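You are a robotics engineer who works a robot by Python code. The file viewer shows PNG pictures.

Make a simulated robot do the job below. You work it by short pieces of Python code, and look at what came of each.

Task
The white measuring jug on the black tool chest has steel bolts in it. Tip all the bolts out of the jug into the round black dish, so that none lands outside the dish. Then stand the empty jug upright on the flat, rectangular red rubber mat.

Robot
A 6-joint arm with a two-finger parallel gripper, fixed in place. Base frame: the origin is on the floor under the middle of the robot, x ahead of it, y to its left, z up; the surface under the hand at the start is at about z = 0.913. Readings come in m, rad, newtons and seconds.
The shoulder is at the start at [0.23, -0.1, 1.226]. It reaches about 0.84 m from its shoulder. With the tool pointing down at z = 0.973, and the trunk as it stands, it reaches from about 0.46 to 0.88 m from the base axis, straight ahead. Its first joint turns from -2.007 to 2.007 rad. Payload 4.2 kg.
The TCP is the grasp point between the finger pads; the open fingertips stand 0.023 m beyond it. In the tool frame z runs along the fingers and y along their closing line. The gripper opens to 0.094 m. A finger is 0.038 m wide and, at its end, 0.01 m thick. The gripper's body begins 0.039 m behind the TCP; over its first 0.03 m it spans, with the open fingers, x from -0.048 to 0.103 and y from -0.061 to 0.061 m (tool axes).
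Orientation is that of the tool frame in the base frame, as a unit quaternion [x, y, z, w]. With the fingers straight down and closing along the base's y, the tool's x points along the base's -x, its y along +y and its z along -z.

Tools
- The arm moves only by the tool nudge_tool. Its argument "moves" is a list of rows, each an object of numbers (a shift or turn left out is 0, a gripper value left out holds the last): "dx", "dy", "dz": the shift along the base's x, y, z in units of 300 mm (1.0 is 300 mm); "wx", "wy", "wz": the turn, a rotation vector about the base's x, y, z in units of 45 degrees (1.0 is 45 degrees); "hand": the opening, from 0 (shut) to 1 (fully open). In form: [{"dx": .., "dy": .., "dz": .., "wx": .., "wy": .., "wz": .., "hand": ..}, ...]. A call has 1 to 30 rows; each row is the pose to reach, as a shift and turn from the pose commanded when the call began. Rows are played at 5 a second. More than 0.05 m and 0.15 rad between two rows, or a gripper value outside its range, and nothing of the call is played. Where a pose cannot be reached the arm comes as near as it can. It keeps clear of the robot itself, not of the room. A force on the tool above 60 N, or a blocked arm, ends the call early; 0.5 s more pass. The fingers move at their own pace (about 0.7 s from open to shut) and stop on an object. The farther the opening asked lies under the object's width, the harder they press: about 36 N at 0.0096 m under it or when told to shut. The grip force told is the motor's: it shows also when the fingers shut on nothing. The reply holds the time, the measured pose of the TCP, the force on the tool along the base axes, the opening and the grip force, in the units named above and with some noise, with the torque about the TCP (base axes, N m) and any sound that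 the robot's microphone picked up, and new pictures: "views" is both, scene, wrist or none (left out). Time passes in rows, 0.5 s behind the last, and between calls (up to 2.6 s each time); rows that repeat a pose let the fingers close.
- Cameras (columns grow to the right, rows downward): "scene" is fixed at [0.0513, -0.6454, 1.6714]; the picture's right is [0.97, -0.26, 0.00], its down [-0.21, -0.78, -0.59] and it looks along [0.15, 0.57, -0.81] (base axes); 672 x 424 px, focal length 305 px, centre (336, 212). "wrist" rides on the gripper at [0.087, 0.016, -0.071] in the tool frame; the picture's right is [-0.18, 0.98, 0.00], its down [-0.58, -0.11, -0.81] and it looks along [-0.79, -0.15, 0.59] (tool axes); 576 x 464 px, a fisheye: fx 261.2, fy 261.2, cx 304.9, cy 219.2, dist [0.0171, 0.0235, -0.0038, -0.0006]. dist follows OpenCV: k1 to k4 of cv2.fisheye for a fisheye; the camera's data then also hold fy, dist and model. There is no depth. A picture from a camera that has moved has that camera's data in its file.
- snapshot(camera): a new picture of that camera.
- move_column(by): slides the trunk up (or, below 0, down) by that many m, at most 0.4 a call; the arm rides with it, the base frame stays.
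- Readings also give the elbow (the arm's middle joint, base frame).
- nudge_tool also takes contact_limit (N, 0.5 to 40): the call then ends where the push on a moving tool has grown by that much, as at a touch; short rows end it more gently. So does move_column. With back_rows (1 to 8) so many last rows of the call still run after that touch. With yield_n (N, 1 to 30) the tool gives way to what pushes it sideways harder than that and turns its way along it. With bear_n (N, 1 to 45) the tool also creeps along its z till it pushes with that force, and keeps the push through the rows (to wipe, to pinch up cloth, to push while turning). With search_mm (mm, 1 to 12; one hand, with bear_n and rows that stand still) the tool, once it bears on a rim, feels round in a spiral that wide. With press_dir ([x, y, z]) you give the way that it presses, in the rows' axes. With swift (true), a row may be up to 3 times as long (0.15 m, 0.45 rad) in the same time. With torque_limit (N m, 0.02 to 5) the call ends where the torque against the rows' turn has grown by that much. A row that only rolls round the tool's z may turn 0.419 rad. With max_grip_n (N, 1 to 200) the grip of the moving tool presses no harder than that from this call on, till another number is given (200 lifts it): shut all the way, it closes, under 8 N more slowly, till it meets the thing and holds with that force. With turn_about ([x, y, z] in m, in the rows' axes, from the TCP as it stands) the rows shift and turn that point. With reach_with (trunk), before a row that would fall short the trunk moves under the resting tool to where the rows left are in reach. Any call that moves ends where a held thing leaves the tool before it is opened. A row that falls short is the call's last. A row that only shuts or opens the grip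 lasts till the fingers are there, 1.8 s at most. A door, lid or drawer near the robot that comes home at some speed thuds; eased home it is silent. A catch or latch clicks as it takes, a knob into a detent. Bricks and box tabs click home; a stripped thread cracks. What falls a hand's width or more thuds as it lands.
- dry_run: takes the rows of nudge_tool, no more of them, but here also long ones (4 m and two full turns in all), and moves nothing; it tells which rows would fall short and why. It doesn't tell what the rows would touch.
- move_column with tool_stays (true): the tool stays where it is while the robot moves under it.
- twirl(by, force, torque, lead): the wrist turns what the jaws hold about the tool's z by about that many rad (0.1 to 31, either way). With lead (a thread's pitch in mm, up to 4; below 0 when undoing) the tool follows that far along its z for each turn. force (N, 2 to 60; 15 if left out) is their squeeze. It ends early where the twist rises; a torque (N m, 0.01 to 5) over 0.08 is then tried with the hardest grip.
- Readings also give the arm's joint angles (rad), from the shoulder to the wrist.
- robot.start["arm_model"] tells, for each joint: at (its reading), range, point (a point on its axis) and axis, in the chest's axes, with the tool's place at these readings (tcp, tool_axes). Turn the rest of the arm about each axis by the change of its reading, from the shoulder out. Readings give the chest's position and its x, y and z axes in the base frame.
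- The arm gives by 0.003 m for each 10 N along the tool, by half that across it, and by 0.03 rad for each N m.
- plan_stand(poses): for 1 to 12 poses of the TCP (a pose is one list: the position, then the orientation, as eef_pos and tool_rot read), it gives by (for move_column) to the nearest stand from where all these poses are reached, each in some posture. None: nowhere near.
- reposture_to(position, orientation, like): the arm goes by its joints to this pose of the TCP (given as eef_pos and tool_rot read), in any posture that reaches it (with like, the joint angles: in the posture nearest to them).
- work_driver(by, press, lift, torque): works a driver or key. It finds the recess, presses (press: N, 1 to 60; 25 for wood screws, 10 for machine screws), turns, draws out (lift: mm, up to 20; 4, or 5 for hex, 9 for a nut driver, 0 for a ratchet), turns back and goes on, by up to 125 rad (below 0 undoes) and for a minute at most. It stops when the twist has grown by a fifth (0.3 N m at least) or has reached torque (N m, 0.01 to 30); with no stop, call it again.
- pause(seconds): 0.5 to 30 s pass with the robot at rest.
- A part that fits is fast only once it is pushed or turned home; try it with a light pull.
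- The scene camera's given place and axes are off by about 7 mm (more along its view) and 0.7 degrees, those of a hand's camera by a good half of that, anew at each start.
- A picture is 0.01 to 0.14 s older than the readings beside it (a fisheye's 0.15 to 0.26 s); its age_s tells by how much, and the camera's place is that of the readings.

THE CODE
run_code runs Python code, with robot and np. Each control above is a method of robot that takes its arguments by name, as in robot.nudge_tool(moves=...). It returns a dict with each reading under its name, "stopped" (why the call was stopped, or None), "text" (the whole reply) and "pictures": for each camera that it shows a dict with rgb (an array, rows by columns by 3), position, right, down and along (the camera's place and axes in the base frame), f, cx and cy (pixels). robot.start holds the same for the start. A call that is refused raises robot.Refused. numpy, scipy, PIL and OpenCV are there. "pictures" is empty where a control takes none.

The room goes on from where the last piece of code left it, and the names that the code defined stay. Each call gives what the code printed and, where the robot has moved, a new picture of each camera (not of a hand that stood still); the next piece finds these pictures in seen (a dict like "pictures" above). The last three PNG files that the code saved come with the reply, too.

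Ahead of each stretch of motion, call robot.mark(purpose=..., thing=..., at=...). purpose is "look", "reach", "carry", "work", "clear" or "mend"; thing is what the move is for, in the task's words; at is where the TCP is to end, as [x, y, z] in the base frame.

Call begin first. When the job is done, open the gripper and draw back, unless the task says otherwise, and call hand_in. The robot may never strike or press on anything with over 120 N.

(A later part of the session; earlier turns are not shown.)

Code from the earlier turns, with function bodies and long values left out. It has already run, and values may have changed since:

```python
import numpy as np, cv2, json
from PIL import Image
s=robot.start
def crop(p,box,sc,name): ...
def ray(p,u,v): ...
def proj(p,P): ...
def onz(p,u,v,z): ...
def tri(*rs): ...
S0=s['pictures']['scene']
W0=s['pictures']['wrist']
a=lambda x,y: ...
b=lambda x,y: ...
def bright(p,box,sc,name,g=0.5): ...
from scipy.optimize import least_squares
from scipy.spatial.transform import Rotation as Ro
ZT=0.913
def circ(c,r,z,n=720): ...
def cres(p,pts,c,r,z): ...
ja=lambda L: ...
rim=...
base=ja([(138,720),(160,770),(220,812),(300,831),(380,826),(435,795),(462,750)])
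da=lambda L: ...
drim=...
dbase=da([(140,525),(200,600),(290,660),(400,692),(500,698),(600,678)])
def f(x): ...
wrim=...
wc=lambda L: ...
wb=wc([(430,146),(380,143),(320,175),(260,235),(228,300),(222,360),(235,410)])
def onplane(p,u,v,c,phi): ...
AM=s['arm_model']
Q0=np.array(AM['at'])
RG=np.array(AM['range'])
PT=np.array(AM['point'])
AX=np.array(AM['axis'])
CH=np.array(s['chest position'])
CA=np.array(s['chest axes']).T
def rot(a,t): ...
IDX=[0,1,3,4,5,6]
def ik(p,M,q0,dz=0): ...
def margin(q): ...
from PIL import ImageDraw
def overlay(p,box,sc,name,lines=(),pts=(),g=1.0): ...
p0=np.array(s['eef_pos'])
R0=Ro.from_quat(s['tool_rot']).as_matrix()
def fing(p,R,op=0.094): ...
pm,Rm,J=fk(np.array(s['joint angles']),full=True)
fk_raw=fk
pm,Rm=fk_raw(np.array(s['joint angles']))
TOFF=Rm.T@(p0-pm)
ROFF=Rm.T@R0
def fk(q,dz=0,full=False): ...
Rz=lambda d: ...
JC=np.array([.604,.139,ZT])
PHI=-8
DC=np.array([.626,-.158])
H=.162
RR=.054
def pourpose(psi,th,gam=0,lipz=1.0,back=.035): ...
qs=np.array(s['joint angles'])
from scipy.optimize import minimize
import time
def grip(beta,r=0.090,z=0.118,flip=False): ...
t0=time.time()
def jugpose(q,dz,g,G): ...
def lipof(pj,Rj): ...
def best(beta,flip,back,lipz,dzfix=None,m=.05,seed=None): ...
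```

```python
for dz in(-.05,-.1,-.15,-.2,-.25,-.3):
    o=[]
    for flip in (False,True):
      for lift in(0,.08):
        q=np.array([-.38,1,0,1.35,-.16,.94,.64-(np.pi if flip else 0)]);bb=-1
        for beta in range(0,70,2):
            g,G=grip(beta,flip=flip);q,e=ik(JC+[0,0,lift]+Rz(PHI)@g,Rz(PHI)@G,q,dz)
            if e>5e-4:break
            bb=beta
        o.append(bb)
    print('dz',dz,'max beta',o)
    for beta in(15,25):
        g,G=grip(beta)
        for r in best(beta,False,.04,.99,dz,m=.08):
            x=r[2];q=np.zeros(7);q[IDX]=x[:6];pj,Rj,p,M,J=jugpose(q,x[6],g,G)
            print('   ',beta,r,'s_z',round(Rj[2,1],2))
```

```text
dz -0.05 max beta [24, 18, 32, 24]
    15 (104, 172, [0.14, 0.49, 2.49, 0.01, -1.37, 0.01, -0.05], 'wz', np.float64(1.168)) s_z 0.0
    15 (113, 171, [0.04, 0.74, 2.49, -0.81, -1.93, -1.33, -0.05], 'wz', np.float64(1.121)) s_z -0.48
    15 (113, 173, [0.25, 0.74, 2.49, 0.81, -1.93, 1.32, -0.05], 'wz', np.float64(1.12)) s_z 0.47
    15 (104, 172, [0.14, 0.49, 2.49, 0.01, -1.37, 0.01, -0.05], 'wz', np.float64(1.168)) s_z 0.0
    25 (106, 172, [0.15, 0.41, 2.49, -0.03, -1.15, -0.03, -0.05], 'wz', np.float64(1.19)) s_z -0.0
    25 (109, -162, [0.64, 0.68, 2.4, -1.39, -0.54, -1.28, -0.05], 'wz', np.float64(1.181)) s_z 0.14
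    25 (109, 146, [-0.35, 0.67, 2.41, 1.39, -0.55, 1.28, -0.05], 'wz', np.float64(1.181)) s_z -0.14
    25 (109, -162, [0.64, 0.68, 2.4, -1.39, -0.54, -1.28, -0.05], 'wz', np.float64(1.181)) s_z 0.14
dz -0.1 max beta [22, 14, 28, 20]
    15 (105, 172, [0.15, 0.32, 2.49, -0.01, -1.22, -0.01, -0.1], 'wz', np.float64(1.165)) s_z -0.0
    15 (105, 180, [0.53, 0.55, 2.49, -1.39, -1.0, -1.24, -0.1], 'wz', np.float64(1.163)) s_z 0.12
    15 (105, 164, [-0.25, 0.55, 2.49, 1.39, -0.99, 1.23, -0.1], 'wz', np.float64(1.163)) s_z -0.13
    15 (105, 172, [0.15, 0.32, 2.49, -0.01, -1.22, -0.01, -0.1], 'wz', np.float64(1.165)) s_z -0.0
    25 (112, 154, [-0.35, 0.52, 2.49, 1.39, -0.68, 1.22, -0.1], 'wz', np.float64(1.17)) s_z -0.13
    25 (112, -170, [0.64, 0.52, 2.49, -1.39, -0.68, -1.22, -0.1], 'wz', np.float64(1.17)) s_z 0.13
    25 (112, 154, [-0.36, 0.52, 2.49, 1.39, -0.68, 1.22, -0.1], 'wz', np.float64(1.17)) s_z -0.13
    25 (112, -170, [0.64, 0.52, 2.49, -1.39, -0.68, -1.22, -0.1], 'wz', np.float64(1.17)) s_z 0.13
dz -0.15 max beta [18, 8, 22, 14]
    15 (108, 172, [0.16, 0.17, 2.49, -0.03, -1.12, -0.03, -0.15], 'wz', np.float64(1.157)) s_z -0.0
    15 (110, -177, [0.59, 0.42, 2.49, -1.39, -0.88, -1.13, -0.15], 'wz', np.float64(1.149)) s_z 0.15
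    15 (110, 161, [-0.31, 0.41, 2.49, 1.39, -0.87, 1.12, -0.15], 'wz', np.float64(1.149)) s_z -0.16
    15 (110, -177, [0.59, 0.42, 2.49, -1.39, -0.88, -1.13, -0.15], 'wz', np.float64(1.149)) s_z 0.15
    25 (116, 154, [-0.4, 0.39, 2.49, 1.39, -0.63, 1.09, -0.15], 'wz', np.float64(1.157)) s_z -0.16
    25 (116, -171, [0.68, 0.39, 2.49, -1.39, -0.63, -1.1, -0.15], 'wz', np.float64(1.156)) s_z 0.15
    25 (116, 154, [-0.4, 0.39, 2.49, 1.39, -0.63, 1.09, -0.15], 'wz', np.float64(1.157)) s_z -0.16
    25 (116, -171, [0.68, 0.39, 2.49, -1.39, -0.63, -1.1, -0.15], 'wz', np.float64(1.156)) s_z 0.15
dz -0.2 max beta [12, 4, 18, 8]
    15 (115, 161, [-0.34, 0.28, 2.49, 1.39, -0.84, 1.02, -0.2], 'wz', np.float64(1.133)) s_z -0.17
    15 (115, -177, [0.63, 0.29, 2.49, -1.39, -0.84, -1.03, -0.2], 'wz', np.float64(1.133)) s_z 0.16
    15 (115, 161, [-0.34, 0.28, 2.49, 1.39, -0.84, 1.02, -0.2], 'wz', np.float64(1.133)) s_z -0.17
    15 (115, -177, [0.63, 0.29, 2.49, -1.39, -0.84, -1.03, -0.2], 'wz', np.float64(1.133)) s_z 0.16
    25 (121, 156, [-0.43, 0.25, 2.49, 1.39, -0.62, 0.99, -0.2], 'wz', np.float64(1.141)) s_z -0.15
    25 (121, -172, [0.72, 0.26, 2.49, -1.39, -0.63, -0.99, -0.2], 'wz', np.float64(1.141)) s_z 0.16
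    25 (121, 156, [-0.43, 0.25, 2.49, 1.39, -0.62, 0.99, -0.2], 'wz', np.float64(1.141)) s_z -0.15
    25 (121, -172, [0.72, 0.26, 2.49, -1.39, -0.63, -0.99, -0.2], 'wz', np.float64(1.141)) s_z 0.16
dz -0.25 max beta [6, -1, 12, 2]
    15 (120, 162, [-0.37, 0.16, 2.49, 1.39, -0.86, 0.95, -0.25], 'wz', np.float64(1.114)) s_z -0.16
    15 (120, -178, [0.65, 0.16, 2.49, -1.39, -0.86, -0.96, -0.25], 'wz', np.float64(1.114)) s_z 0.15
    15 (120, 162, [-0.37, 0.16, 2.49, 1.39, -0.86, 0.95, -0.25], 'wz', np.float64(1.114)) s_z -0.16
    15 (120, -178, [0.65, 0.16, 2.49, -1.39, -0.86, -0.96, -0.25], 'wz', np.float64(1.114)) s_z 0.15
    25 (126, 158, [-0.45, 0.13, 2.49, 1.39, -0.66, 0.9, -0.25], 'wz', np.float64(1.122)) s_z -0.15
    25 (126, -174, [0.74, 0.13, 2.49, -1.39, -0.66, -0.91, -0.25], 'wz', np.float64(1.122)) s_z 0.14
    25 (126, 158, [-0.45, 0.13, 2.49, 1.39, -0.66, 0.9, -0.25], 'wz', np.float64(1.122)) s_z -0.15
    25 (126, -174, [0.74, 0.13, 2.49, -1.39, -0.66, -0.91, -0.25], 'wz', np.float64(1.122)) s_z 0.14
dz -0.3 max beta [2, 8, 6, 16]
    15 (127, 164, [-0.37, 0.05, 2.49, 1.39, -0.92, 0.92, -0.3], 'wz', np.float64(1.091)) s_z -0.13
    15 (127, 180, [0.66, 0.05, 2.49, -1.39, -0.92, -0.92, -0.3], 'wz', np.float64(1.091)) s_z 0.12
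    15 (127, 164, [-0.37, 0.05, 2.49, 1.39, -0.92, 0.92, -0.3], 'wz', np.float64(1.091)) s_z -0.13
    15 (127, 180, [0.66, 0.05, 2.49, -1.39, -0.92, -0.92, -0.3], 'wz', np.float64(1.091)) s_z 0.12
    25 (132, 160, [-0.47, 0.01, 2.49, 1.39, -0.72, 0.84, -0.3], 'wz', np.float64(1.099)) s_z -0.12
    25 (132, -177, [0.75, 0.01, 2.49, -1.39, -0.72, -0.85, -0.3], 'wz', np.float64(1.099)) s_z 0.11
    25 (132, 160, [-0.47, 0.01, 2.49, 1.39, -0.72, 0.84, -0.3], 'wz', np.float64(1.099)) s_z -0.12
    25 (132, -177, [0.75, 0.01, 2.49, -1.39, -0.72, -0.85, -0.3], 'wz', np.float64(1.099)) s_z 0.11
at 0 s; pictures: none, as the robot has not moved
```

```python
AXn=AX/np.maximum(np.linalg.norm(AX,axis=1,keepdims=True),1e-9)
def fkj(q,dz=0):
    R=np.eye(3);t=np.zeros(3);pts=[];axs=[]
    for i in IDX:
        pts.append(R@PT[i]+t);axs.append(R@AXn[i])
        Ri=rot(AXn[i],q[i]-Q0[i]);t=t+R@(PT[i]-Ri@PT[i]);R=R@Ri
    M=CA@R@np.array(AM['tool_axes']).T;p=CA@(R@np.array(AM['tcp'])+t)+CH+[0,0,dz]+M@TOFF;M=M@ROFF
    pts=np.array(pts)@CA.T+CH+[0,0,dz];axs=np.array(axs)@CA.T
    return p,M,np.r_[np.cross(axs,p-pts).T,0.2*axs.T],pts
def logR(R):
    v=np.array([R[2,1]-R[1,2],R[0,2]-R[2,0],R[1,0]-R[0,1]])/2;sn=np.linalg.norm(v);c=(np.trace(R)-1)/2
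    return v*(np.arctan2(sn,c)/sn if sn>1e-9 else 1)
def ikf(p,M,q,dz=0,n=40):
    q=np.array(q,float)
    for i in range(n):
        pp,MM,Jc,_=fkj(q,dz);e=np.r_[p-pp,0.2*logR(M@MM.T)]
        if np.linalg.norm(e)<1e-4:break
        d=Jc.T@np.linalg.solve(Jc@Jc.T+1e-5*np.eye(6),e);d*=min(1,.25/np.abs(d).max())
        q[IDX]=np.clip(q[IDX]+d,RG[IDX,0],RG[IDX,1])
    return q,np.linalg.norm(e),np.linalg.svd(Jc)[1][-1]*np.sign(np.linalg.det(Jc))
def lipz(th): return np.interp(th,[0,90,105,120,135,145],[.99,.982,.972,.972,.99,1.01])+max(0,H*np.cos(np.radians(th)))
t0=time.time();res=[]
g,G=grip(25)
for dz in(-.3,-.35,-.4,-.45):
  for psi in(150,160,172,185,195,210):
    for gam in(-30,0,30):
      for q in([.15,-.1,0,2.4,0,-1.2,0],[.7,0,0,2.4,-1.3,-.7,-.85],[-.45,0,0,2.4,1.3,-.7,.85]):
        ms=[];sv=[];qq=[]
        for th in range(135,40,-10):
            pj,Rj=pourpose(psi,th,gam,lipz(th),.05);q,e,sg=ikf(pj+Rj@g,Rj@G,q,dz)
            if e>1e-3:break
            ms.append(margin(q));sv.append(sg);qq.append(q)
        if len(ms)>=3:print(dz,psi,gam,len(ms),np.round(ms,2),np.round(sv,3),np.round(qq[0][IDX],2),np.round(qq[-1][IDX],2))
print(time.time()-t0)
print(onz(S0,367,90,ZT),onz(S0,513,337,ZT),onz(S0,377,172,1.11))
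```

```text
7 [0.2  0.18 0.21 0.26 0.35 0.46 0.65] [-0.055 -0.067 -0.08  -0.091 -0.09  -0.074 -0.037] [ 0.8  -0.11  2.23 -1.17 -0.66 -0.15] [ 0.49  0.34  0.97 -0.78  0.84  0.87]
-0.4 172 30 7 [0.19 0.17 0.2  0.26 0.34 0.46 0.65] [-0.054 -0.066 -0.079 -0.09  -0.09  -0.074 -0.038] [-0.51 -0.12  2.23  1.16 -0.67  0.14] [-0.2   0.33  0.98  0.77  0.84 -0.87]
-0.4 172 30 7 [0.19 0.17 0.2  0.26 0.34 0.46 0.65] [-0.054 -0.066 -0.079 -0.09  -0.09  -0.074 -0.038] [-0.51 -0.12  2.23  1.16 -0.67  0.14] [-0.2   0.33  0.98  0.77  0.84 -0.87]
-0.4 172 30 7 [0.19 0.17 0.2  0.26 0.34 0.46 0.65] [-0.054 -0.066 -0.079 -0.09  -0.09  -0.074 -0.038] [-0.51 -0.12  2.23  1.16 -0.67  0.14] [-0.2   0.33  0.98  0.77  0.84 -0.87]
-0.4 185 -30 6 [0.   0.23 0.34 0.38 0.45 0.57] [-0.076 -0.088 -0.101 -0.098 -0.085 -0.061] [ 0.86  0.05  2.09 -1.46 -0.52 -0.23] [ 0.52  0.26  1.23 -0.89  0.53  0.67]
-0.4 185 -30 6 [0.   0.23 0.34 0.38 0.45 0.57] [-0.076 -0.088 -0.101 -0.098 -0.085 -0.061] [ 0.86  0.05  2.09 -1.46 -0.52 -0.23] [ 0.52  0.26  1.23 -0.89  0.53  0.67]
-0.4 185 -30 6 [0.   0.23 0.34 0.38 0.45 0.57] [-0.076 -0.088 -0.101 -0.098 -0.085 -0.061] [ 0.86  0.05  2.09 -1.46 -0.52 -0.23] [ 0.52  0.26  1.23 -0.89  0.53  0.67]
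-0.4 185 0 7 [0.05 0.06 0.11 0.19 0.29 0.43 0.62] [-0.047 -0.059 -0.071 -0.081 -0.083 -0.07  -0.037] [ 0.58 -0.27  2.26 -0.82 -0.64 -0.32] [ 0.21  0.31  0.95 -0.43  1.01  0.17]
-0.4 185 0 7 [0.05 0.06 0.11 0.19 0.29 0.43 0.62] [-0.047 -0.059 -0.071 -0.081 -0.083 -0.07  -0.037] [ 0.58 -0.27  2.26 -0.82 -0.64 -0.32] [ 0.21  0.31  0.95 -0.43  1.01  0.17]
-0.4 185 0 7 [0.05 0.06 0.11 0.19 0.29 0.43 0.62] [-0.047 -0.059 -0.071 -0.081 -0.083 -0.07  -0.037] [ 0.58 -0.27  2.26 -0.82 -0.64 -0.32] [ 0.21  0.31  0.95 -0.43  1.01  0.17]
-0.4 185 30 7 [0.02 0.04 0.09 0.16 0.26 0.37 0.53] [-0.035 -0.049 -0.063 -0.076 -0.084 -0.08  -0.056] [-0.26 -0.29  2.32  0.56 -0.78 -0.14] [-0.16  0.21  1.16  0.42  0.82 -0.75]
-0.4 185 30 7 [0.02 0.04 0.09 0.16 0.26 0.37 0.53] [-0.035 -0.049 -0.063 -0.076 -0.084 -0.08  -0.056] [-0.26 -0.29  2.32  0.56 -0.78 -0.14] [-0.16  0.21  1.16  0.42  0.82 -0.75]
-0.4 185 30 7 [0.02 0.04 0.09 0.16 0.26 0.37 0.53] [-0.035 -0.049 -0.063 -0.076 -0.084 -0.08  -0.056] [-0.26 -0.29  2.32  0.56 -0.78 -0.14] [-0.16  0.21  1.16  0.42  0.82 -0.75]
-0.4 195 0 7 [0.16 0.15 0.18 0.24 0.33 0.45 0.68] [-0.063 -0.074 -0.083 -0.088 -0.083 -0.065 -0.022] [ 0.75 -0.15  2.2  -1.21 -0.55 -0.47] [ 0.25  0.36  0.84 -0.77  1.01  0.33]
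-0.4 195 0 7 [0.16 0.15 0.18 0.24 0.33 0.45 0.68] [-0.063 -0.074 -0.083 -0.088 -0.083 -0.065 -0.022] [ 0.75 -0.15  2.2  -1.21 -0.55 -0.47] [ 0.25  0.36  0.84 -0.77  1.01  0.33]
-0.4 195 0 7 [0.16 0.15 0.18 0.24 0.33 0.45 0.68] [-0.063 -0.074 -0.083 -0.088 -0.083 -0.065 -0.022] [ 0.75 -0.15  2.2  -1.21 -0.55 -0.47] [ 0.25  0.36  0.84 -0.77  1.01  0.33]
-0.4 210 30 8 [0.09 0.06 0.07 0.11 0.18 0.27 0.39 0.54] [-0.048 -0.057 -0.066 -0.074 -0.079 -0.076 -0.061 -0.037] [ 0.62 -0.22  2.33 -1.18 -0.65 -0.92] [-0.09  0.23  1.04 -0.18  1.1  -0.64]
-0.4 210 30 8 [0.09 0.06 0.07 0.11 0.18 0.27 0.39 0.54] [-0.048 -0.057 -0.066 -0.074 -0.079 -0.076 -0.061 -0.037] [ 0.62 -0.22  2.33 -1.18 -0.65 -0.92] [-0.09  0.23  1.04 -0.18  1.1  -0.64]
-0.4 210 30 8 [0.09 0.06 0.07 0.11 0.18 0.27 0.39 0.54] [-0.048 -0.057 -0.066 -0.074 -0.079 -0.076 -0.061 -0.037] [ 0.62 -0.22  2.33 -1.18 -0.65 -0.92] [-0.09  0.23  1.04 -0.18  1.1  -0.64]
-0.45 150 0 6 [0.09 0.11 0.16 0.24 0.35 0.52] [-0.068 -0.077 -0.083 -0.082 -0.07  -0.042] [-0.42 -0.23  2.06  1.04 -0.48  0.24] [-0.01  0.21  1.03  0.68  0.81 -0.24]
-0.45 150 0 6 [0.09 0.11 0.16 0.24 0.35 0.52] [-0.068 -0.077 -0.083 -0.082 -0.07  -0.042] [-0.42 -0.23  2.06  1.04 -0.48  0.24] [-0.01  0.21  1.03  0.68  0.81 -0.24]
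-0.45 150 0 6 [0.09 0.11 0.16 0.24 0.35 0.52] [-0.068 -0.077 -0.083 -0.082 -0.07  -0.042] [-0.42 -0.23  2.06  1.04 -0.48  0.24] [-0.01  0.21  1.03  0.68  0.81 -0.24]
-0.45 160 30 6 [0.15 0.27 0.3  0.37 0.47 0.45] [-0.082 -0.094 -0.099 -0.088 -0.07  -0.035] [-0.57 -0.04  1.97  1.31 -0.5  -0.02] [-0.25  0.34  0.91  1.02  0.67 -0.9 ]
-0.45 160 30 6 [0.15 0.27 0.3  0.37 0.47 0.45] [-0.082 -0.094 -0.099 -0.088 -0.07  -0.035] [-0.57 -0.04  1.97  1.31 -0.5  -0.02] [-0.25  0.34  0.91  1.02  0.67 -0.9 ]
-0.45 160 30 6 [0.15 0.27 0.3  0.37 0.47 0.45] [-0.082 -0.094 -0.099 -0.088 -0.07  -0.035] [-0.57 -0.04  1.97  1.31 -0.5  -0.02] [-0.25  0.34  0.91  1.02  0.67 -0.9 ]
-0.45 172 -30 6 [0.13 0.14 0.19 0.26 0.37 0.52] [-0.064 -0.075 -0.085 -0.088 -0.079 -0.054] [ 0.78 -0.18  2.09 -1.01 -0.57  0.09] [ 0.51  0.2   1.13 -0.71  0.66  0.77]
-0.45 172 -30 6 [0.13 0.14 0.19 0.26 0.37 0.52] [-0.064 -0.075 -0.085 -0.088 -0.079 -0.054] [ 0.78 -0.18  2.09 -1.01 -0.57  0.09] [ 0.51  0.2   1.13 -0.71  0.66  0.77]
-0.45 172 -30 6 [0.13 0.14 0.19 0.26 0.37 0.52] [-0.064 -0.075 -0.085 -0.088 -0.079 -0.054] [ 0.78 -0.18  2.09 -1.01 -0.57  0.09] [ 0.51  0.2   1.13 -0.71  0.66  0.77]
-0.45 172 30 6 [0.12 0.14 0.18 0.26 0.36 0.52] [-0.063 -0.074 -0.084 -0.088 -0.079 -0.054] [-0.48 -0.19  2.09  1.   -0.57 -0.1 ] [-0.22  0.2   1.13  0.7   0.66 -0.77]
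-0.45 172 30 6 [0.12 0.14 0.18 0.26 0.36 0.52] [-0.063 -0.074 -0.084 -0.088 -0.079 -0.054] [-0.48 -0.19  2.09  1.   -0.57 -0.1 ] [-0.22  0.2   1.13  0.7   0.66 -0.77]
-0.45 172 30 6 [0.12 0.14 0.18 0.26 0.36 0.52] [-0.063 -0.074 -0.084 -0.088 -0.079 -0.054] [-0.48 -0.19  2.09  1.   -0.57 -0.1 ] [-0.22  0.2   1.13  0.7   0.66 -0.77]
-0.45 185 -30 6 [0.13 0.29 0.32 0.38 0.48 0.41] [-0.084 -0.097 -0.1   -0.088 -0.069 -0.032] [ 0.86 -0.02  1.95 -1.34 -0.49  0.01] [ 0.54  0.36  0.88 -1.06  0.67  0.92]
-0.45 185 -30 6 [0.13 0.29 0.32 0.38 0.48 0.41] [-0.084 -0.097 -0.1   -0.088 -0.069 -0.032] [ 0.86 -0.02  1.95 -1.34 -0.49  0.01] [ 0.54  0.36  0.88 -1.06  0.67  0.92]
-0.45 185 -30 6 [0.13 0.29 0.32 0.38 0.48 0.41] [-0.084 -0.097 -0.1   -0.088 -0.069 -0.032] [ 0.86 -0.02  1.95 -1.34 -0.49  0.01] [ 0.54  0.36  0.88 -1.06  0.67  0.92]
-0.45 185 0 6 [0.   0.04 0.11 0.2  0.32 0.49] [-0.055 -0.065 -0.073 -0.077 -0.072 -0.05 ] [ 0.55 -0.31  2.11 -0.7  -0.51 -0.16] [ 0.24  0.17  1.09 -0.42  0.82  0.14]
-0.45 185 0 6 [0.   0.04 0.11 0.2  0.32 0.49] [-0.055 -0.065 -0.073 -0.077 -0.072 -0.05 ] [ 0.55 -0.31  2.11 -0.7  -0.51 -0.16] [ 0.24  0.17  1.09 -0.42  0.82  0.14]
-0.45 185 0 6 [0.   0.04 0.11 0.2  0.32 0.49] [-0.055 -0.065 -0.073 -0.077 -0.072 -0.05 ] [ 0.55 -0.31  2.11 -0.7  -0.51 -0.16] [ 0.24  0.17  1.09 -0.42  0.82  0.14]
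-0.45 195 0 6 [0.11 0.12 0.17 0.25 0.36 0.53] [-0.071 -0.08  -0.085 -0.083 -0.07  -0.04 ] [ 0.73 -0.21  2.05 -1.09 -0.47 -0.25] [ 0.3   0.22  1.02 -0.73  0.81  0.26]
-0.45 195 0 6 [0.11 0.12 0.17 0.25 0.36 0.53] [-0.071 -0.08  -0.085 -0.083 -0.07  -0.04 ] [ 0.73 -0.21  2.05 -1.09 -0.47 -0.25] [ 0.3   0.22  1.02 -0.73  0.81  0.26]
-0.45 195 0 6 [0.11 0.12 0.17 0.25 0.36 0.53] [-0.071 -0.08  -0.085 -0.083 -0.07  -0.04 ] [ 0.73 -0.21  2.05 -1.09 -0.47 -0.25] [ 0.3   0.22  1.02 -0.73  0.81  0.26]
-0.45 210 0 6 [0.   0.16 0.29 0.36 0.43 0.26] [-0.095 -0.105 -0.095 -0.081 -0.06  -0.017] [ 0.83 -0.02  1.9  -1.47 -0.38 -0.32] [ 0.37  0.36  0.75 -1.21  0.78  0.51]
-0.45 210 0 6 [0.   0.16 0.29 0.36 0.43 0.26] [-0.095 -0.105 -0.095 -0.081 -0.06  -0.017] [ 0.83 -0.02  1.9  -1.47 -0.38 -0.32] [ 0.37  0.36  0.75 -1.21  0.78  0.51]
-0.45 210 0 6 [0.   0.16 0.29 0.36 0.43 0.26] [-0.095 -0.105 -0.095 -0.081 -0.06  -0.017] [ 0.83 -0.02  1.9  -1.47 -0.38 -0.32] [ 0.37  0.36  0.75 -1.21  0.78  0.51]
-0.45 210 30 7 [0.02 0.02 0.05 0.11 0.19 0.31 0.46] [-0.055 -0.063 -0.07  -0.074 -0.073 -0.064 -0.041] [ 0.6  -0.3   2.17 -1.01 -0.56 -0.67] [-0.01  0.15  1.08 -0.35  0.97 -0.51]
-0.45 210 30 7 [0.02 0.02 0.05 0.11 0.19 0.31 0.46] [-0.055 -0.063 -0.07  -0.074 -0.073 -0.064 -0.041] [ 0.6  -0.3   2.17 -1.01 -0.56 -0.67] [-0.01  0.15  1.08 -0.35  0.97 -0.51]
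-0.45 210 30 7 [0.02 0.02 0.05 0.11 0.19 0.31 0.46] [-0.055 -0.063 -0.07  -0.074 -0.073 -0.064 -0.041] [ 0.6  -0.3   2.17 -1.01 -0.56 -0.67] [-0.01  0.15  1.08 -0.35  0.97 -0.51]
1.704209327697754
[0.4943 0.4795 0.913 ] [ 0.504  -0.5773  0.913 ] [ 0.2893 -0.1598  1.11  ]
at 0 s; pictures: none, as the robot has not moved
```

```python
from scipy.spatial.transform import Slerp
CMD=[p0.copy(),R0.copy()]
def rows_for(poses):
    rows=[]
    for P in poses:
        d=(P[0]-CMD[0])/.3;w=Ro.from_matrix(P[1]@CMD[1].T).as_rotvec()/(np.pi/4)
        r=dict(dx=d[0],dy=d[1],dz=d[2],wx=w[0],wy=w[1],wz=w[2])
        if len(P)>2 and P[2] is not None:r['hand']=P[2]
        rows.append({k:float(v) for k,v in r.items()})
    return rows
def steps(poses):
    L=[CMD]+list(poses)
    return max(np.linalg.norm(b_[0]-a_[0]) for a_,b_ in zip(L,L[1:])),max(np.linalg.norm(logR(b_[1]@a_[1].T)) for a_,b_ in zip(L,L[1:]))
def meas(r): return np.array(r['eef_pos']),Ro.from_quat(r['tool_rot']).as_matrix()
def go(poses,**k):
    global last
    r=robot.nudge_tool(moves=rows_for(poses),**k);last=r
    p,M=meas(r);print(r['text']);print('err',p-poses[-1][0],logR(M@poses[-1][1].T))
    if r['stopped']: CMD[:]=[p,M]
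    else: CMD[:]=[poses[-1][0].copy(),poses[-1][1].copy()]
    return r
def ease(n,a=.25):
    t=(np.arange(n)+.5)/n;v=np.minimum(1,np.minimum(t,1-t)/a);return np.cumsum(v)/v.sum()
def line(p,M,n,h0=None,h1=None,A=None):
    A=A or CMD;w=Ro.from_matrix(M@A[1].T).as_rotvec()
    return [(A[0]+(p-A[0])*t,Ro.from_rotvec(w*t).as_matrix()@A[1],None if h0 is None else h0+(h1-h0)*t) for t in ease(n)]
def sim(poses,q,dz,every=1):
    for i,P in enumerate(poses):
        q,e,sg=ikf(P[0],P[1],q,dz)
        if i%every==0 or i==len(poses)-1:print(i,np.round(P[0],3),np.round(q[IDX],2),'e%.4f m%.2f s%.3f'%(e,margin(q),sg))
    return q
g,G=grip(12,r=.085,z=.235);pre=(JC+Rz(PHI)@g,Rz(PHI)@G)
P1=line(*pre,19,1.0,.6);print(steps(P1))
g,G=grip(22);P2=line(JC+Rz(PHI)@g,Rz(PHI)@G,8,A=pre)
sim(P1+P2,qs,0,2)
print(robot.dry_run(moves=rows_for(P1+P2))['text'])
for be in(24,26,28,30):
    g,G=grip(be);print(be,robot.dry_run(moves=rows_for([pre,(JC+Rz(PHI)@g,Rz(PHI)@G)]))['text'])
g,G=grip(22)
for psi,gam in((195,0),(172,-30),(185,-15),(150,0),(160,15)):
    L=[]
    for th in(75,90,105,120,135):
        pj,Rj=pourpose(psi,th,gam,lipz(th),.05);L.append(np.r_[pj+Rj@g,Ro.from_matrix(Rj@G).as_quat()].tolist())
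    print(psi,gam,robot.plan_stand(poses=L)['text'])
```

```text
(np.float64(0.04000813941422478), np.float64(0.017646676742296856))
0 [ 0.468 -0.376  1.288] [ 0.8   0.15  1.91  0.03  1.09 -0.83] e0.0000 m0.47 s-0.078
2 [ 0.481 -0.346  1.28 ] [ 0.72  0.14  1.96  0.04  1.07 -0.75] e0.0000 m0.45 s-0.082
4 [ 0.507 -0.286  1.263] [ 0.53  0.13  2.03  0.05  1.03 -0.55] e0.0000 m0.44 s-0.090
6 [ 0.538 -0.215  1.243] [ 0.32  0.17  2.06  0.04  1.   -0.31] e0.0000 m0.48 s-0.098
8 [ 0.57  -0.144  1.224] [ 0.12  0.25  2.02  0.01  0.99 -0.06] e0.0000 m0.54 s-0.102
10 [ 0.601 -0.073  1.204] [-0.05  0.36  1.93 -0.04  0.99  0.16] e0.0000 m0.64 s-0.101
12 [ 0.632 -0.002  1.184] [-0.19  0.5   1.77 -0.1   1.03  0.37] e0.0000 m0.79 s-0.094
14 [0.662 0.067 1.165] [-0.29  0.66  1.56 -0.18  1.1   0.57] e0.0000 m0.91 s-0.080
16 [0.682 0.112 1.152] [-0.35  0.78  1.39 -0.26  1.16  0.71] e0.0000 m0.85 s-0.065
18 [0.688 0.127 1.148] [-0.36  0.82  1.32 -0.29  1.19  0.76] e0.0000 m0.82 s-0.059
20 [0.689 0.127 1.128] [-0.36  0.87  1.3  -0.32  1.18  0.78] e0.0000 m0.83 s-0.059
22 [0.691 0.127 1.09 ] [-0.34  0.96  1.26 -0.37  1.17  0.81] e0.0000 m0.83 s-0.056
24 [0.692 0.127 1.051] [-0.32  1.07  1.19 -0.44  1.18  0.84] e0.0000 m0.83 s-0.051
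26 [0.693 0.126 1.031] [-0.32  1.13  1.14 -0.48  1.19  0.87] e0.0000 m0.82 s-0.046
every row is in reach
24 every row is in reach
26 every row is in reach
28 every row is in reach
30 every row is in reach
195 0 by: -0.3
172 -30 by: -0.3
185 -15 by: -0.3
150 0 by: -0.3
160 15 by: -0.3
at 0 s; pictures: scene, wrist
```

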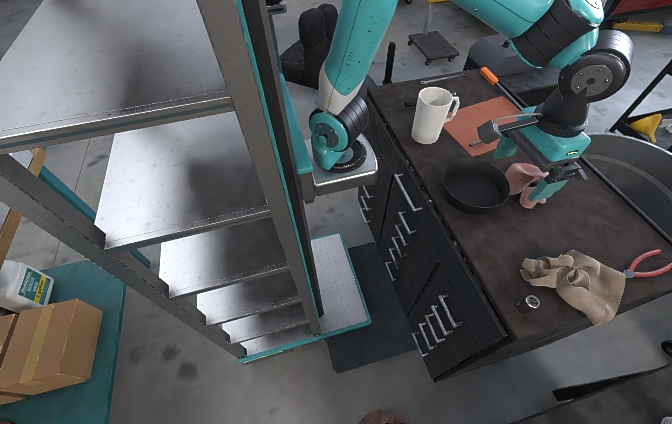

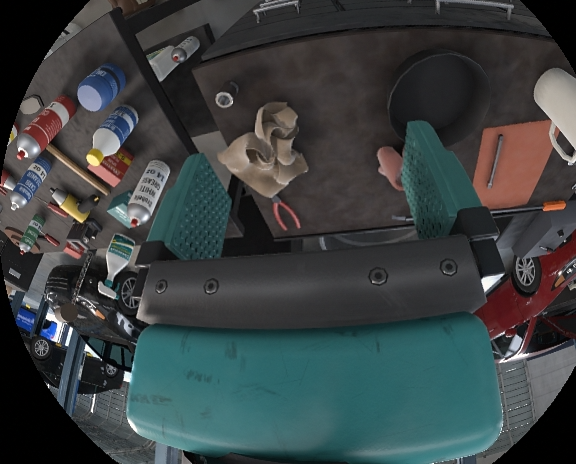

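```python
g,G=grip(15,r=.088,z=.23);pre=(JC+Rz(PHI)@g,Rz(PHI)@G)
P1=line(*pre,19,1.0,.6)
robot.mark(purpose="reach",thing="white measuring jug",at=[0.693,0.126,1.031])
r1=go(P1)
print(fk(np.array(r1['joint angles']),r1['chest position'][2]-CH[2]))
```

```text
time_s: 5.0
eef_pos: [0.6925, 0.1264, 1.1427]
tool_rot: [0.067, 0.989, 0.008, -0.129]
force: [0.3, 0.0, -0.4]
ft_torque: [-0.02, 0.02, 0.01]
opening: 0.058
finger_force: 0.0
joint angles: [-0.344, 0.88, 0.0, 1.23, -0.401, 1.257, 0.848]
elbow: [0.5056, 0.0003, 1.4221]
joints allow a turn about the tool's z of: [2.094, -3.84]
trunk travel left (down, up): [-0.821, 0.169]
chest position: [0.2092, -0.0009, 1.2343]
chest axes: [[0.9999, 0.0, 0.0171], [0.0, 1.0, 0.0], [-0.0171, 0.0, 0.9999]]
err [ 0.0014 -0.0004 -0.0003] [-0.0018 -0.0023  0.0045]
(array([0.6944, 0.1289, 1.1431]), array([[-0.9573,  0.1354, -0.2551],
       [ 0.1321,  0.9908,  0.0303],
       [ 0.2568, -0.0048, -0.9663]]))
at 5 s; pictures: scene, wrist
```

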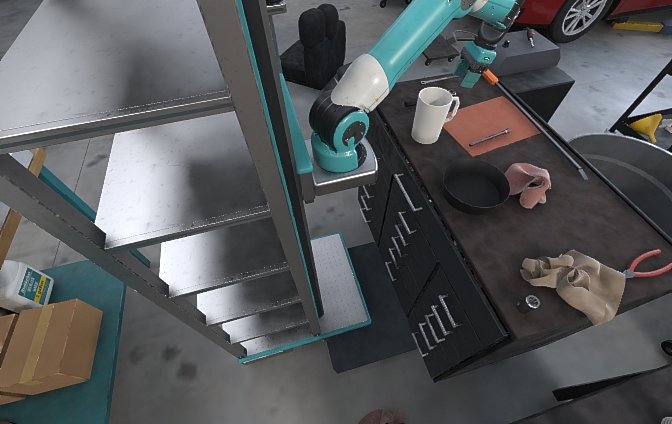

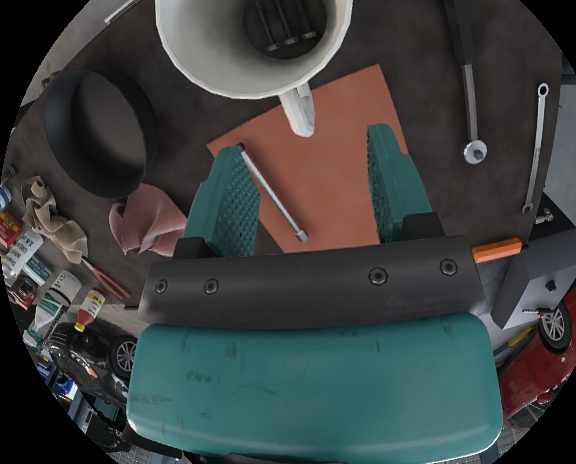

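```python
W1=seen['wrist'];S1=seen['scene']
print(W1['position'])
crop(W1,(145,0,365,150),5,'a.png')
bright(W1,(230,0,340,70),10,'b.png',.5)
bright(W1,(30,55,180,215),6,'c.png',.5)
```

```text
[0.6298 0.1519 1.2333]
at 5 s; pictures: a.png, b.png, c.png
```

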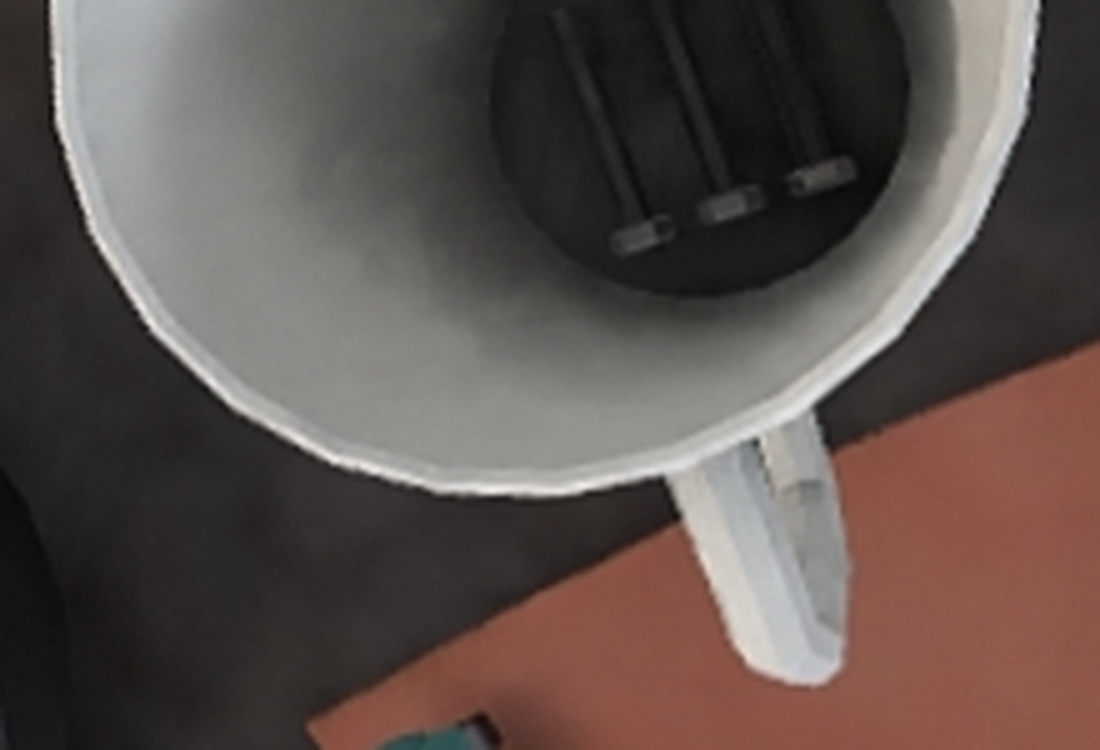

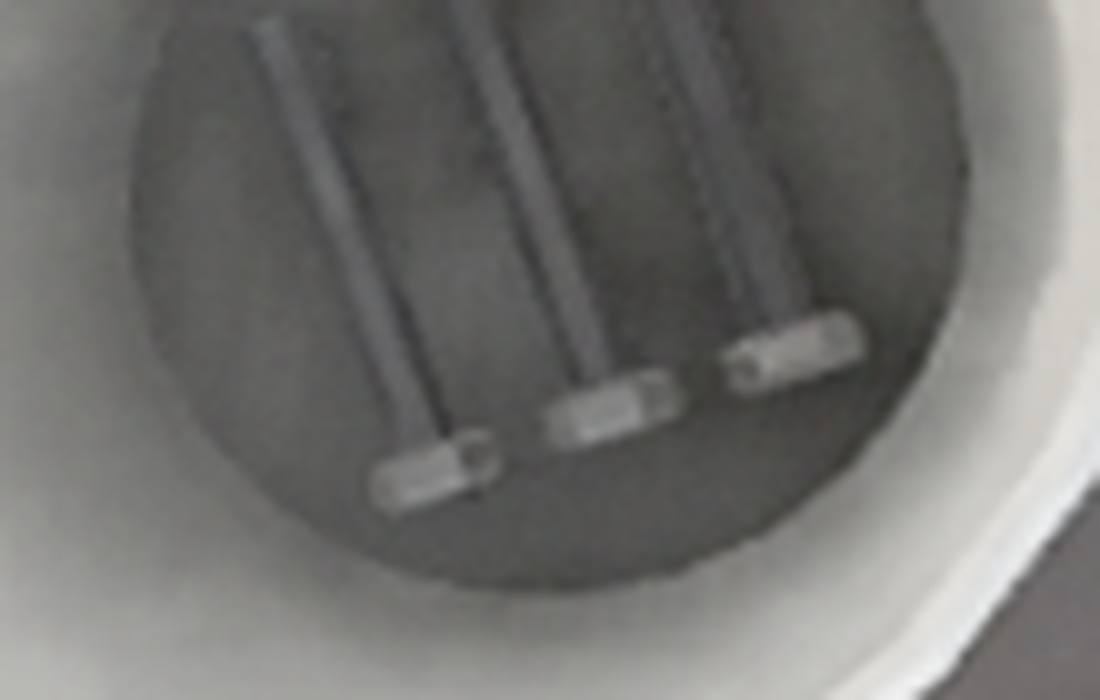

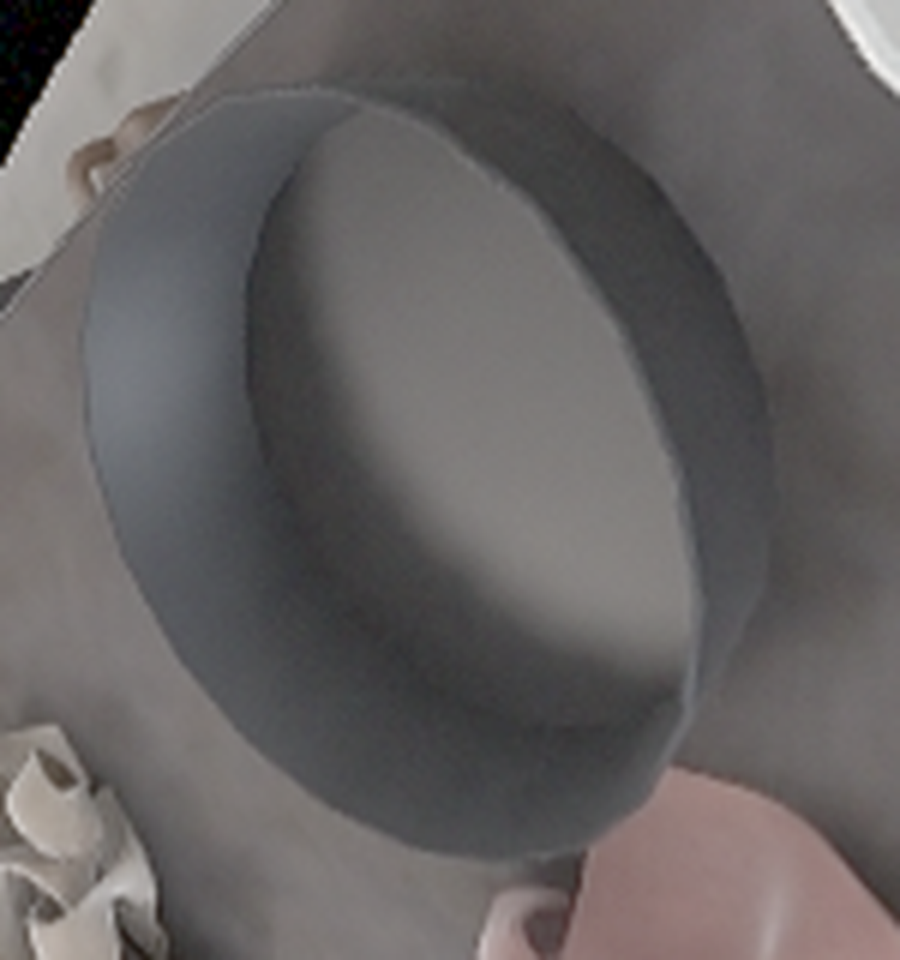

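```python
p1,R1=meas(r1)
overlay(W1,(180,50,440,260),5,'a.png',fing(p1,R1,.058))
overlay(S1,(430,30,560,170),8,'b.png',fing(p1,R1,.058))
crop(W0,(460,105,576,225),8,'c.png')
```

```text
at 5 s; pictures: a.png, b.png, c.png
```

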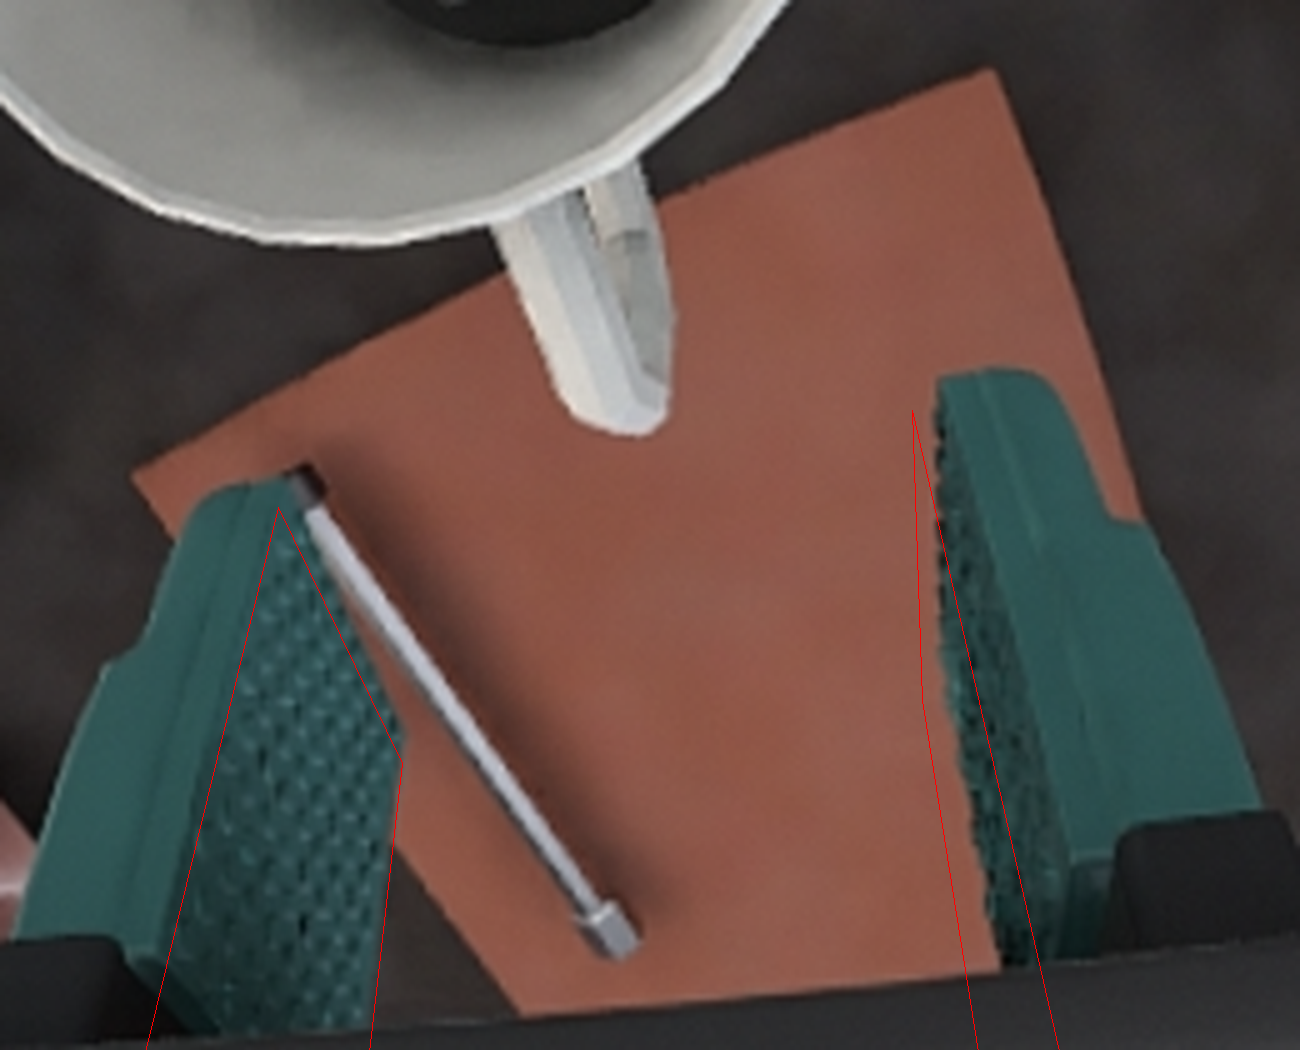

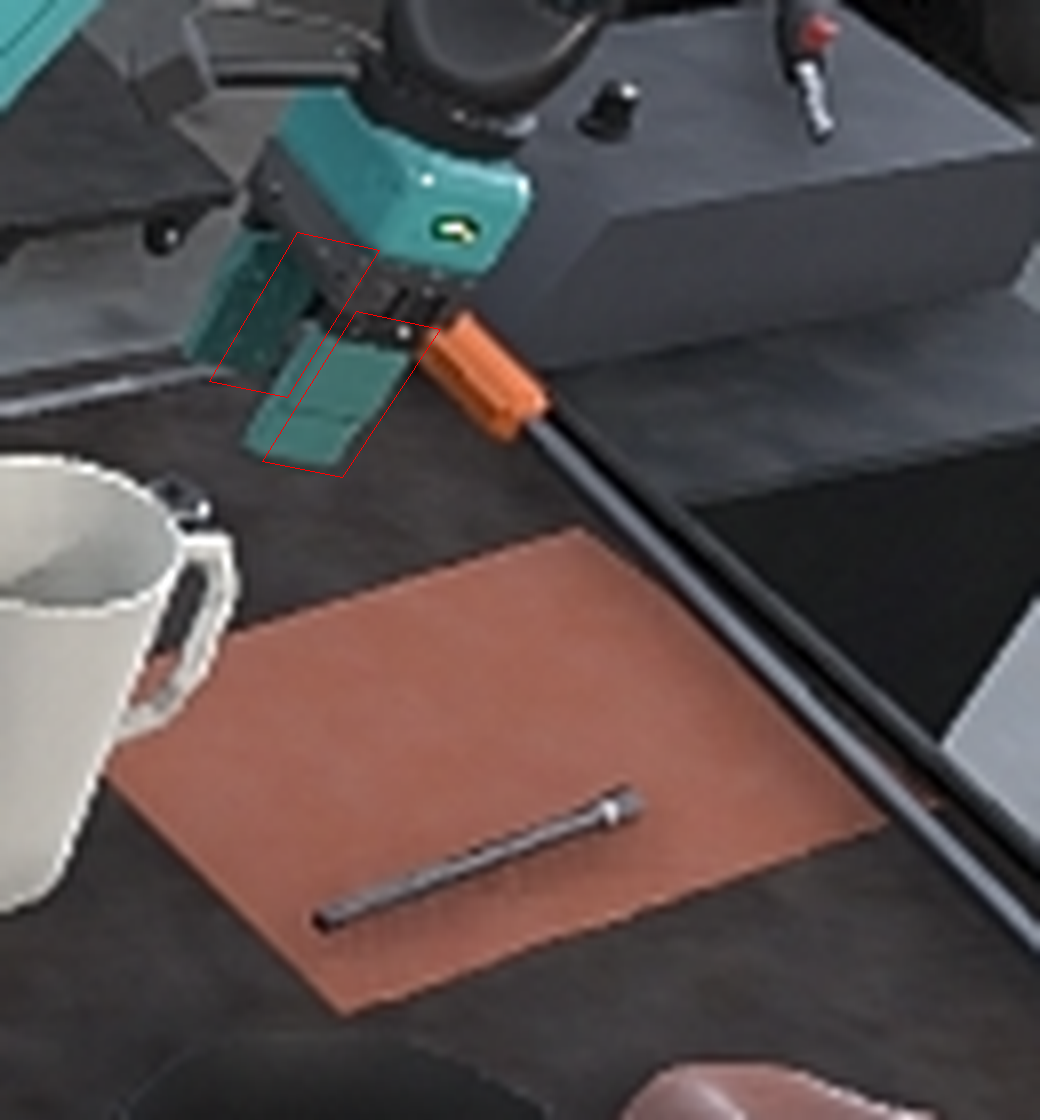

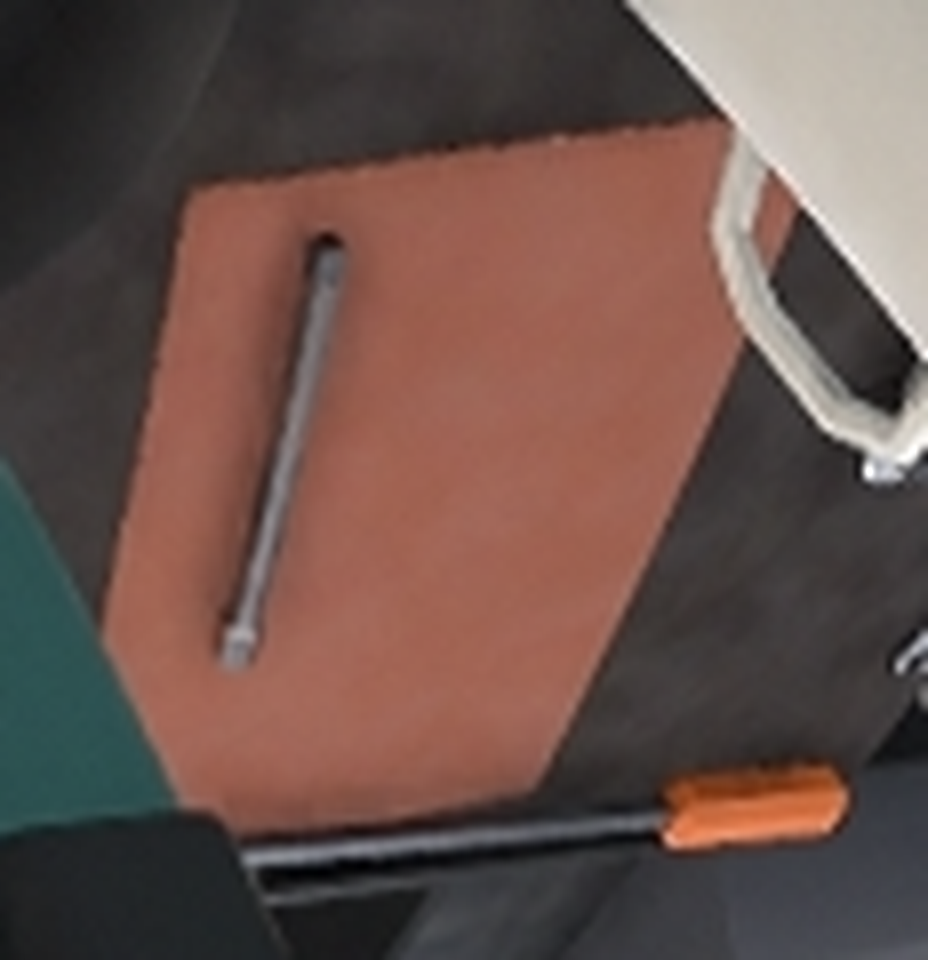

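```python
def px(x0,y0,sc): return lambda L:[(x0+x/sc-.5,y0+y/sc-.5) for x,y in L]
A1=px(145,0,5);B1=px(230,0,10);C1=px(30,55,6);A2=px(180,50,5);B2=px(430,30,8);C2=px(460,105,8);A0=px(100,80,3);B0=px(460,20,5)
rim1=A1([(54,10),(59,115),(91,225),(152,325),(232,402),(330,456),(440,486),(555,492),(680,464),(800,406),(897,327),(972,228),(1020,115),(1036,10)])
bot1=B1([(160,20),(128,200),(160,350),(260,490),(400,572),(540,596),(700,565),(850,460),(940,330),(970,180),(930,20)])
drim1=C1([(220,100),(310,92),(420,122),(530,200),(620,335),(678,480),(698,610),(688,730),(640,805),(570,850),(480,858),(370,832),(250,750),(150,610),(92,450),(85,330),(105,210)])
dbase1=C1([(470,80),(550,100),(650,175),(730,310),(772,450),(768,560)])
def adj(p,e,Rt=np.eye(3)):
    D=Ro.from_rotvec(Rt@e[3:]).as_matrix();o=dict(p);o['position']=np.array(p['position'])+Rt@e[:3]
    for k in('right','down','along'):o[k]=D@p[k]
    return o
def cpx(p,pts,c,r,z):
    out=[]
    for u,v in pts:
        P=onz(p,u,v,z);d=P[:2]-c;n=np.linalg.norm(d);d=d/n
        Q=np.r_[c+r*d,z];q0,q1,q2=proj(p,np.array([Q,Q+1e-3*np.r_[-d[1],d[0],0],Q+1e-3*np.r_[d,0]]))
        t=(q1-q0)/np.linalg.norm(q1-q0);nn=np.array([-t[1],t[0]]);nn*=np.sign(nn@(q2-q0));out.append((np.array([u,v])-q0)@nn)
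    return out
names=dict(es=np.zeros(6),ew=np.zeros(6),zt=[.913],jc=[.604,.139],jr=[.054,.05,.162],dc=[.626,-.158],dr=[.1,.09,.053],m1=[.72,-.01],m2=[1.03,.28],m3=[.68,.22],e1=[.73,.03],e2=[.9,.06],phi=[0.],h1=[.083,.147],h2=[.083,.06],ft=[.019,.023,0.])
def unp(x):
    o={};i=0
    for k,v in names.items():o[k]=x[i:i+len(v)];i+=len(v)
    return o
def resid(x):
    o=unp(x);S=adj(S0,o['es']);Wa=adj(W0,o['ew'],R0);Wb=adj(W1,o['ew'],R1);zt=o['zt'][0];jc=o['jc'];jr=o['jr'];dc=o['dc'];dr=o['dr'];r=[]
    r+=list(o['es']/np.r_[[.005]*3,[.008]*3])+list(o['ew']/np.r_[[.0025]*3,[.005]*3])+[(zt-.913)/.002]+list((o['ft']-[.019,.023,0])/.001)
    r+=cpx(S,rim,jc,jr[0],zt+jr[2])+cpx(S,base,jc,jr[1],zt)+cpx(Wa,wb,jc,jr[1],zt)+cpx(Wb,rim1,jc,jr[0],zt+jr[2])+cpx(Wb,bot1,jc,jr[1]-.002,zt+.004)
    r+=cpx(S,drim,dc,dr[0],zt+dr[2])+cpx(S,dbase,dc,dr[1],zt)+cpx(Wa,wrim,dc,dr[0],zt+dr[2])+cpx(Wb,drim1,dc,dr[0],zt+dr[2])+cpx(Wb,dbase1,dc,dr[1],zt)
    def pt(p,P,uv,w=1): r.extend(w*(proj(p,P)[0]-uv[0]))
    zm=zt+.003
    pt(S,np.r_[o['m1'],zm],B2([(345,1016)]));pt(Wa,np.r_[o['m1'],zm],C2([(190,190)]));pt(Wb,np.r_[o['m1'],zm],A2([(131,476)]))
    pt(S,np.r_[o['m2'],zm],B2([(578,527)]));pt(Wb,np.r_[o['m3'],zm],A2([(993,68)]))
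    pt(S,np.r_[o['e1'],zm+.007],B2([(320,921)]));pt(Wa,np.r_[o['e1'],zm+.007],C2([(326,242)]));pt(Wb,np.r_[o['e1'],zm+.007],A2([(296,470)]),.5)
    pt(S,np.r_[o['e2'],zm+.008],B2([(620,806)]));pt(Wa,np.r_[o['e2'],zm+.008],C2([(236,645)]));pt(Wb,np.r_[o['e2'],zm+.008],A2([(609,929)]))
    hd=np.array([np.cos(o['phi'][0]),np.sin(o['phi'][0])])
    h1=np.r_[jc+hd*o['h1'][0],zt+o['h1'][1]];h2=np.r_[jc+hd*o['h2'][0],zt+o['h2'][1]]
    pt(S,h1,ja([(692,278)]));pt(Wa,h1,C2([(895,445)]));pt(Wb,h1,A2([(605,385)]),.4)
    pt(S,h2,ja([(603,530)]));pt(Wa,h2,C2([(730,232)]));pt(Wb,h2,A2([(627,245)]),.4)
    fx,fz,fy=o['ft']
    pt(Wb,p1+R1@[fx,.029+fy,fz],A2([(937,379)]),.7);pt(Wb,p1+R1@[fx,-.029-fy,fz],A2([(283,476)]),.7);pt(Wb,p1+R1@[-fx,-.029-fy,fz],A2([(406,728)]),.4)
    pt(Wa,p0+R0@[fx,.047+fy,fz],A0([(922,125)]),.7);pt(Wa,p0+R0@[fx,-.047-fy,fz],A0([(312,221)]),.7)
    pt(S,p0+R0@[fx,.047+fy,fz],B0([(176,696)]),.7);pt(S,p0+R0@[fx,-.047-fy,fz],B0([(339,888)]),.7);pt(S,p1+R1@[fx,-.029-fy,fz],B2([(243,443)]),.7);pt(S,p1+R1@[fx,.029+fy,fz],B2([(190,362)]),.5)
    return np.array(r)
x0=np.concatenate([np.array(v,float) for v in names.values()])
fit=least_squares(resid,x0,x_scale=.01,loss='soft_l1');F=unp(fit.x)
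for k,v in F.items():print(k,v)
print(np.degrees(F['phi']),fit.fun.std(),np.round(fit.fun[-54:],1))
Wb=adj(W1,F['ew'],R1)
for q in A2([(492,228),(555,388),(578,200),(635,350)]):
    P=onz(Wb,*q,F['zt'][0]+F['h1'][1]);d=P[:2]-F['jc'];print(P,np.linalg.norm(d),np.degrees(np.arctan2(d[1],d[0])))
print([onz(Wb,*q,.925) for q in B1([(268,20),(440,500),(372,490),(502,450)])])
```

```text
es [-0.0009 -0.0067  0.0022 -0.0008  0.009  -0.0097]
ew [-0.0025 -0.0003 -0.0002  0.0035 -0.0037  0.0007]
zt [0.9203]
jc [0.6007 0.1206]
jr [0.0549 0.0475 0.1611]
dc [ 0.621  -0.1703]
dr [0.0987 0.0889 0.0511]
m1 [ 0.7101 -0.0323]
m2 [1.0132 0.2539]
m3 [0.677  0.2058]
e1 [0.7234 0.0161]
e2 [0.894  0.0442]
phi [-0.0025]
h1 [0.0861 0.1384]
h2 [0.0847 0.0555]
ft [0.0189 0.0237 0.0003]
[-0.1405] 0.5747859978614018 [-0.2 -0.1 -0.2 -0.1 -0.1  0.1 -0.  -0.  -0.   0.   0.   0.  -0.1  0.4
  0.1 -0.1  0.1  0.2  0.1  0.7 -0.5 -0.6  0.4 -0.  -0.3  0.2  0.1 -0.1
 -0.2  0.3 -0.4 -0.3 -0.2  0.1  0.2 -0.  -2.3 -0.5 -1.2  0.  -0.5  0.7
  1.6  1.   2.3 -0.4  0.5 -0.1 -0.2 -0.5  0.2 -0.5  0.1 -0.3]
[0.6603 0.1137 1.0588] 0.059986937923181126 -6.510225939866518
[0.6846 0.1141 1.0588] 0.08417181440989734 -4.406762363762383
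[0.6603 0.1258 1.0588] 0.05982171372192772 5.037607536259654
[0.6826 0.1264 1.0588] 0.08211427922065882 4.090342085912665
[array([0.5714, 0.1   , 0.925 ]), array([0.6296, 0.0988, 0.925 ]), array([0.6258, 0.0921, 0.925 ]), array([0.6266, 0.1072, 0.925 ])]
at 5 s; pictures: none, as the robot has not moved
```

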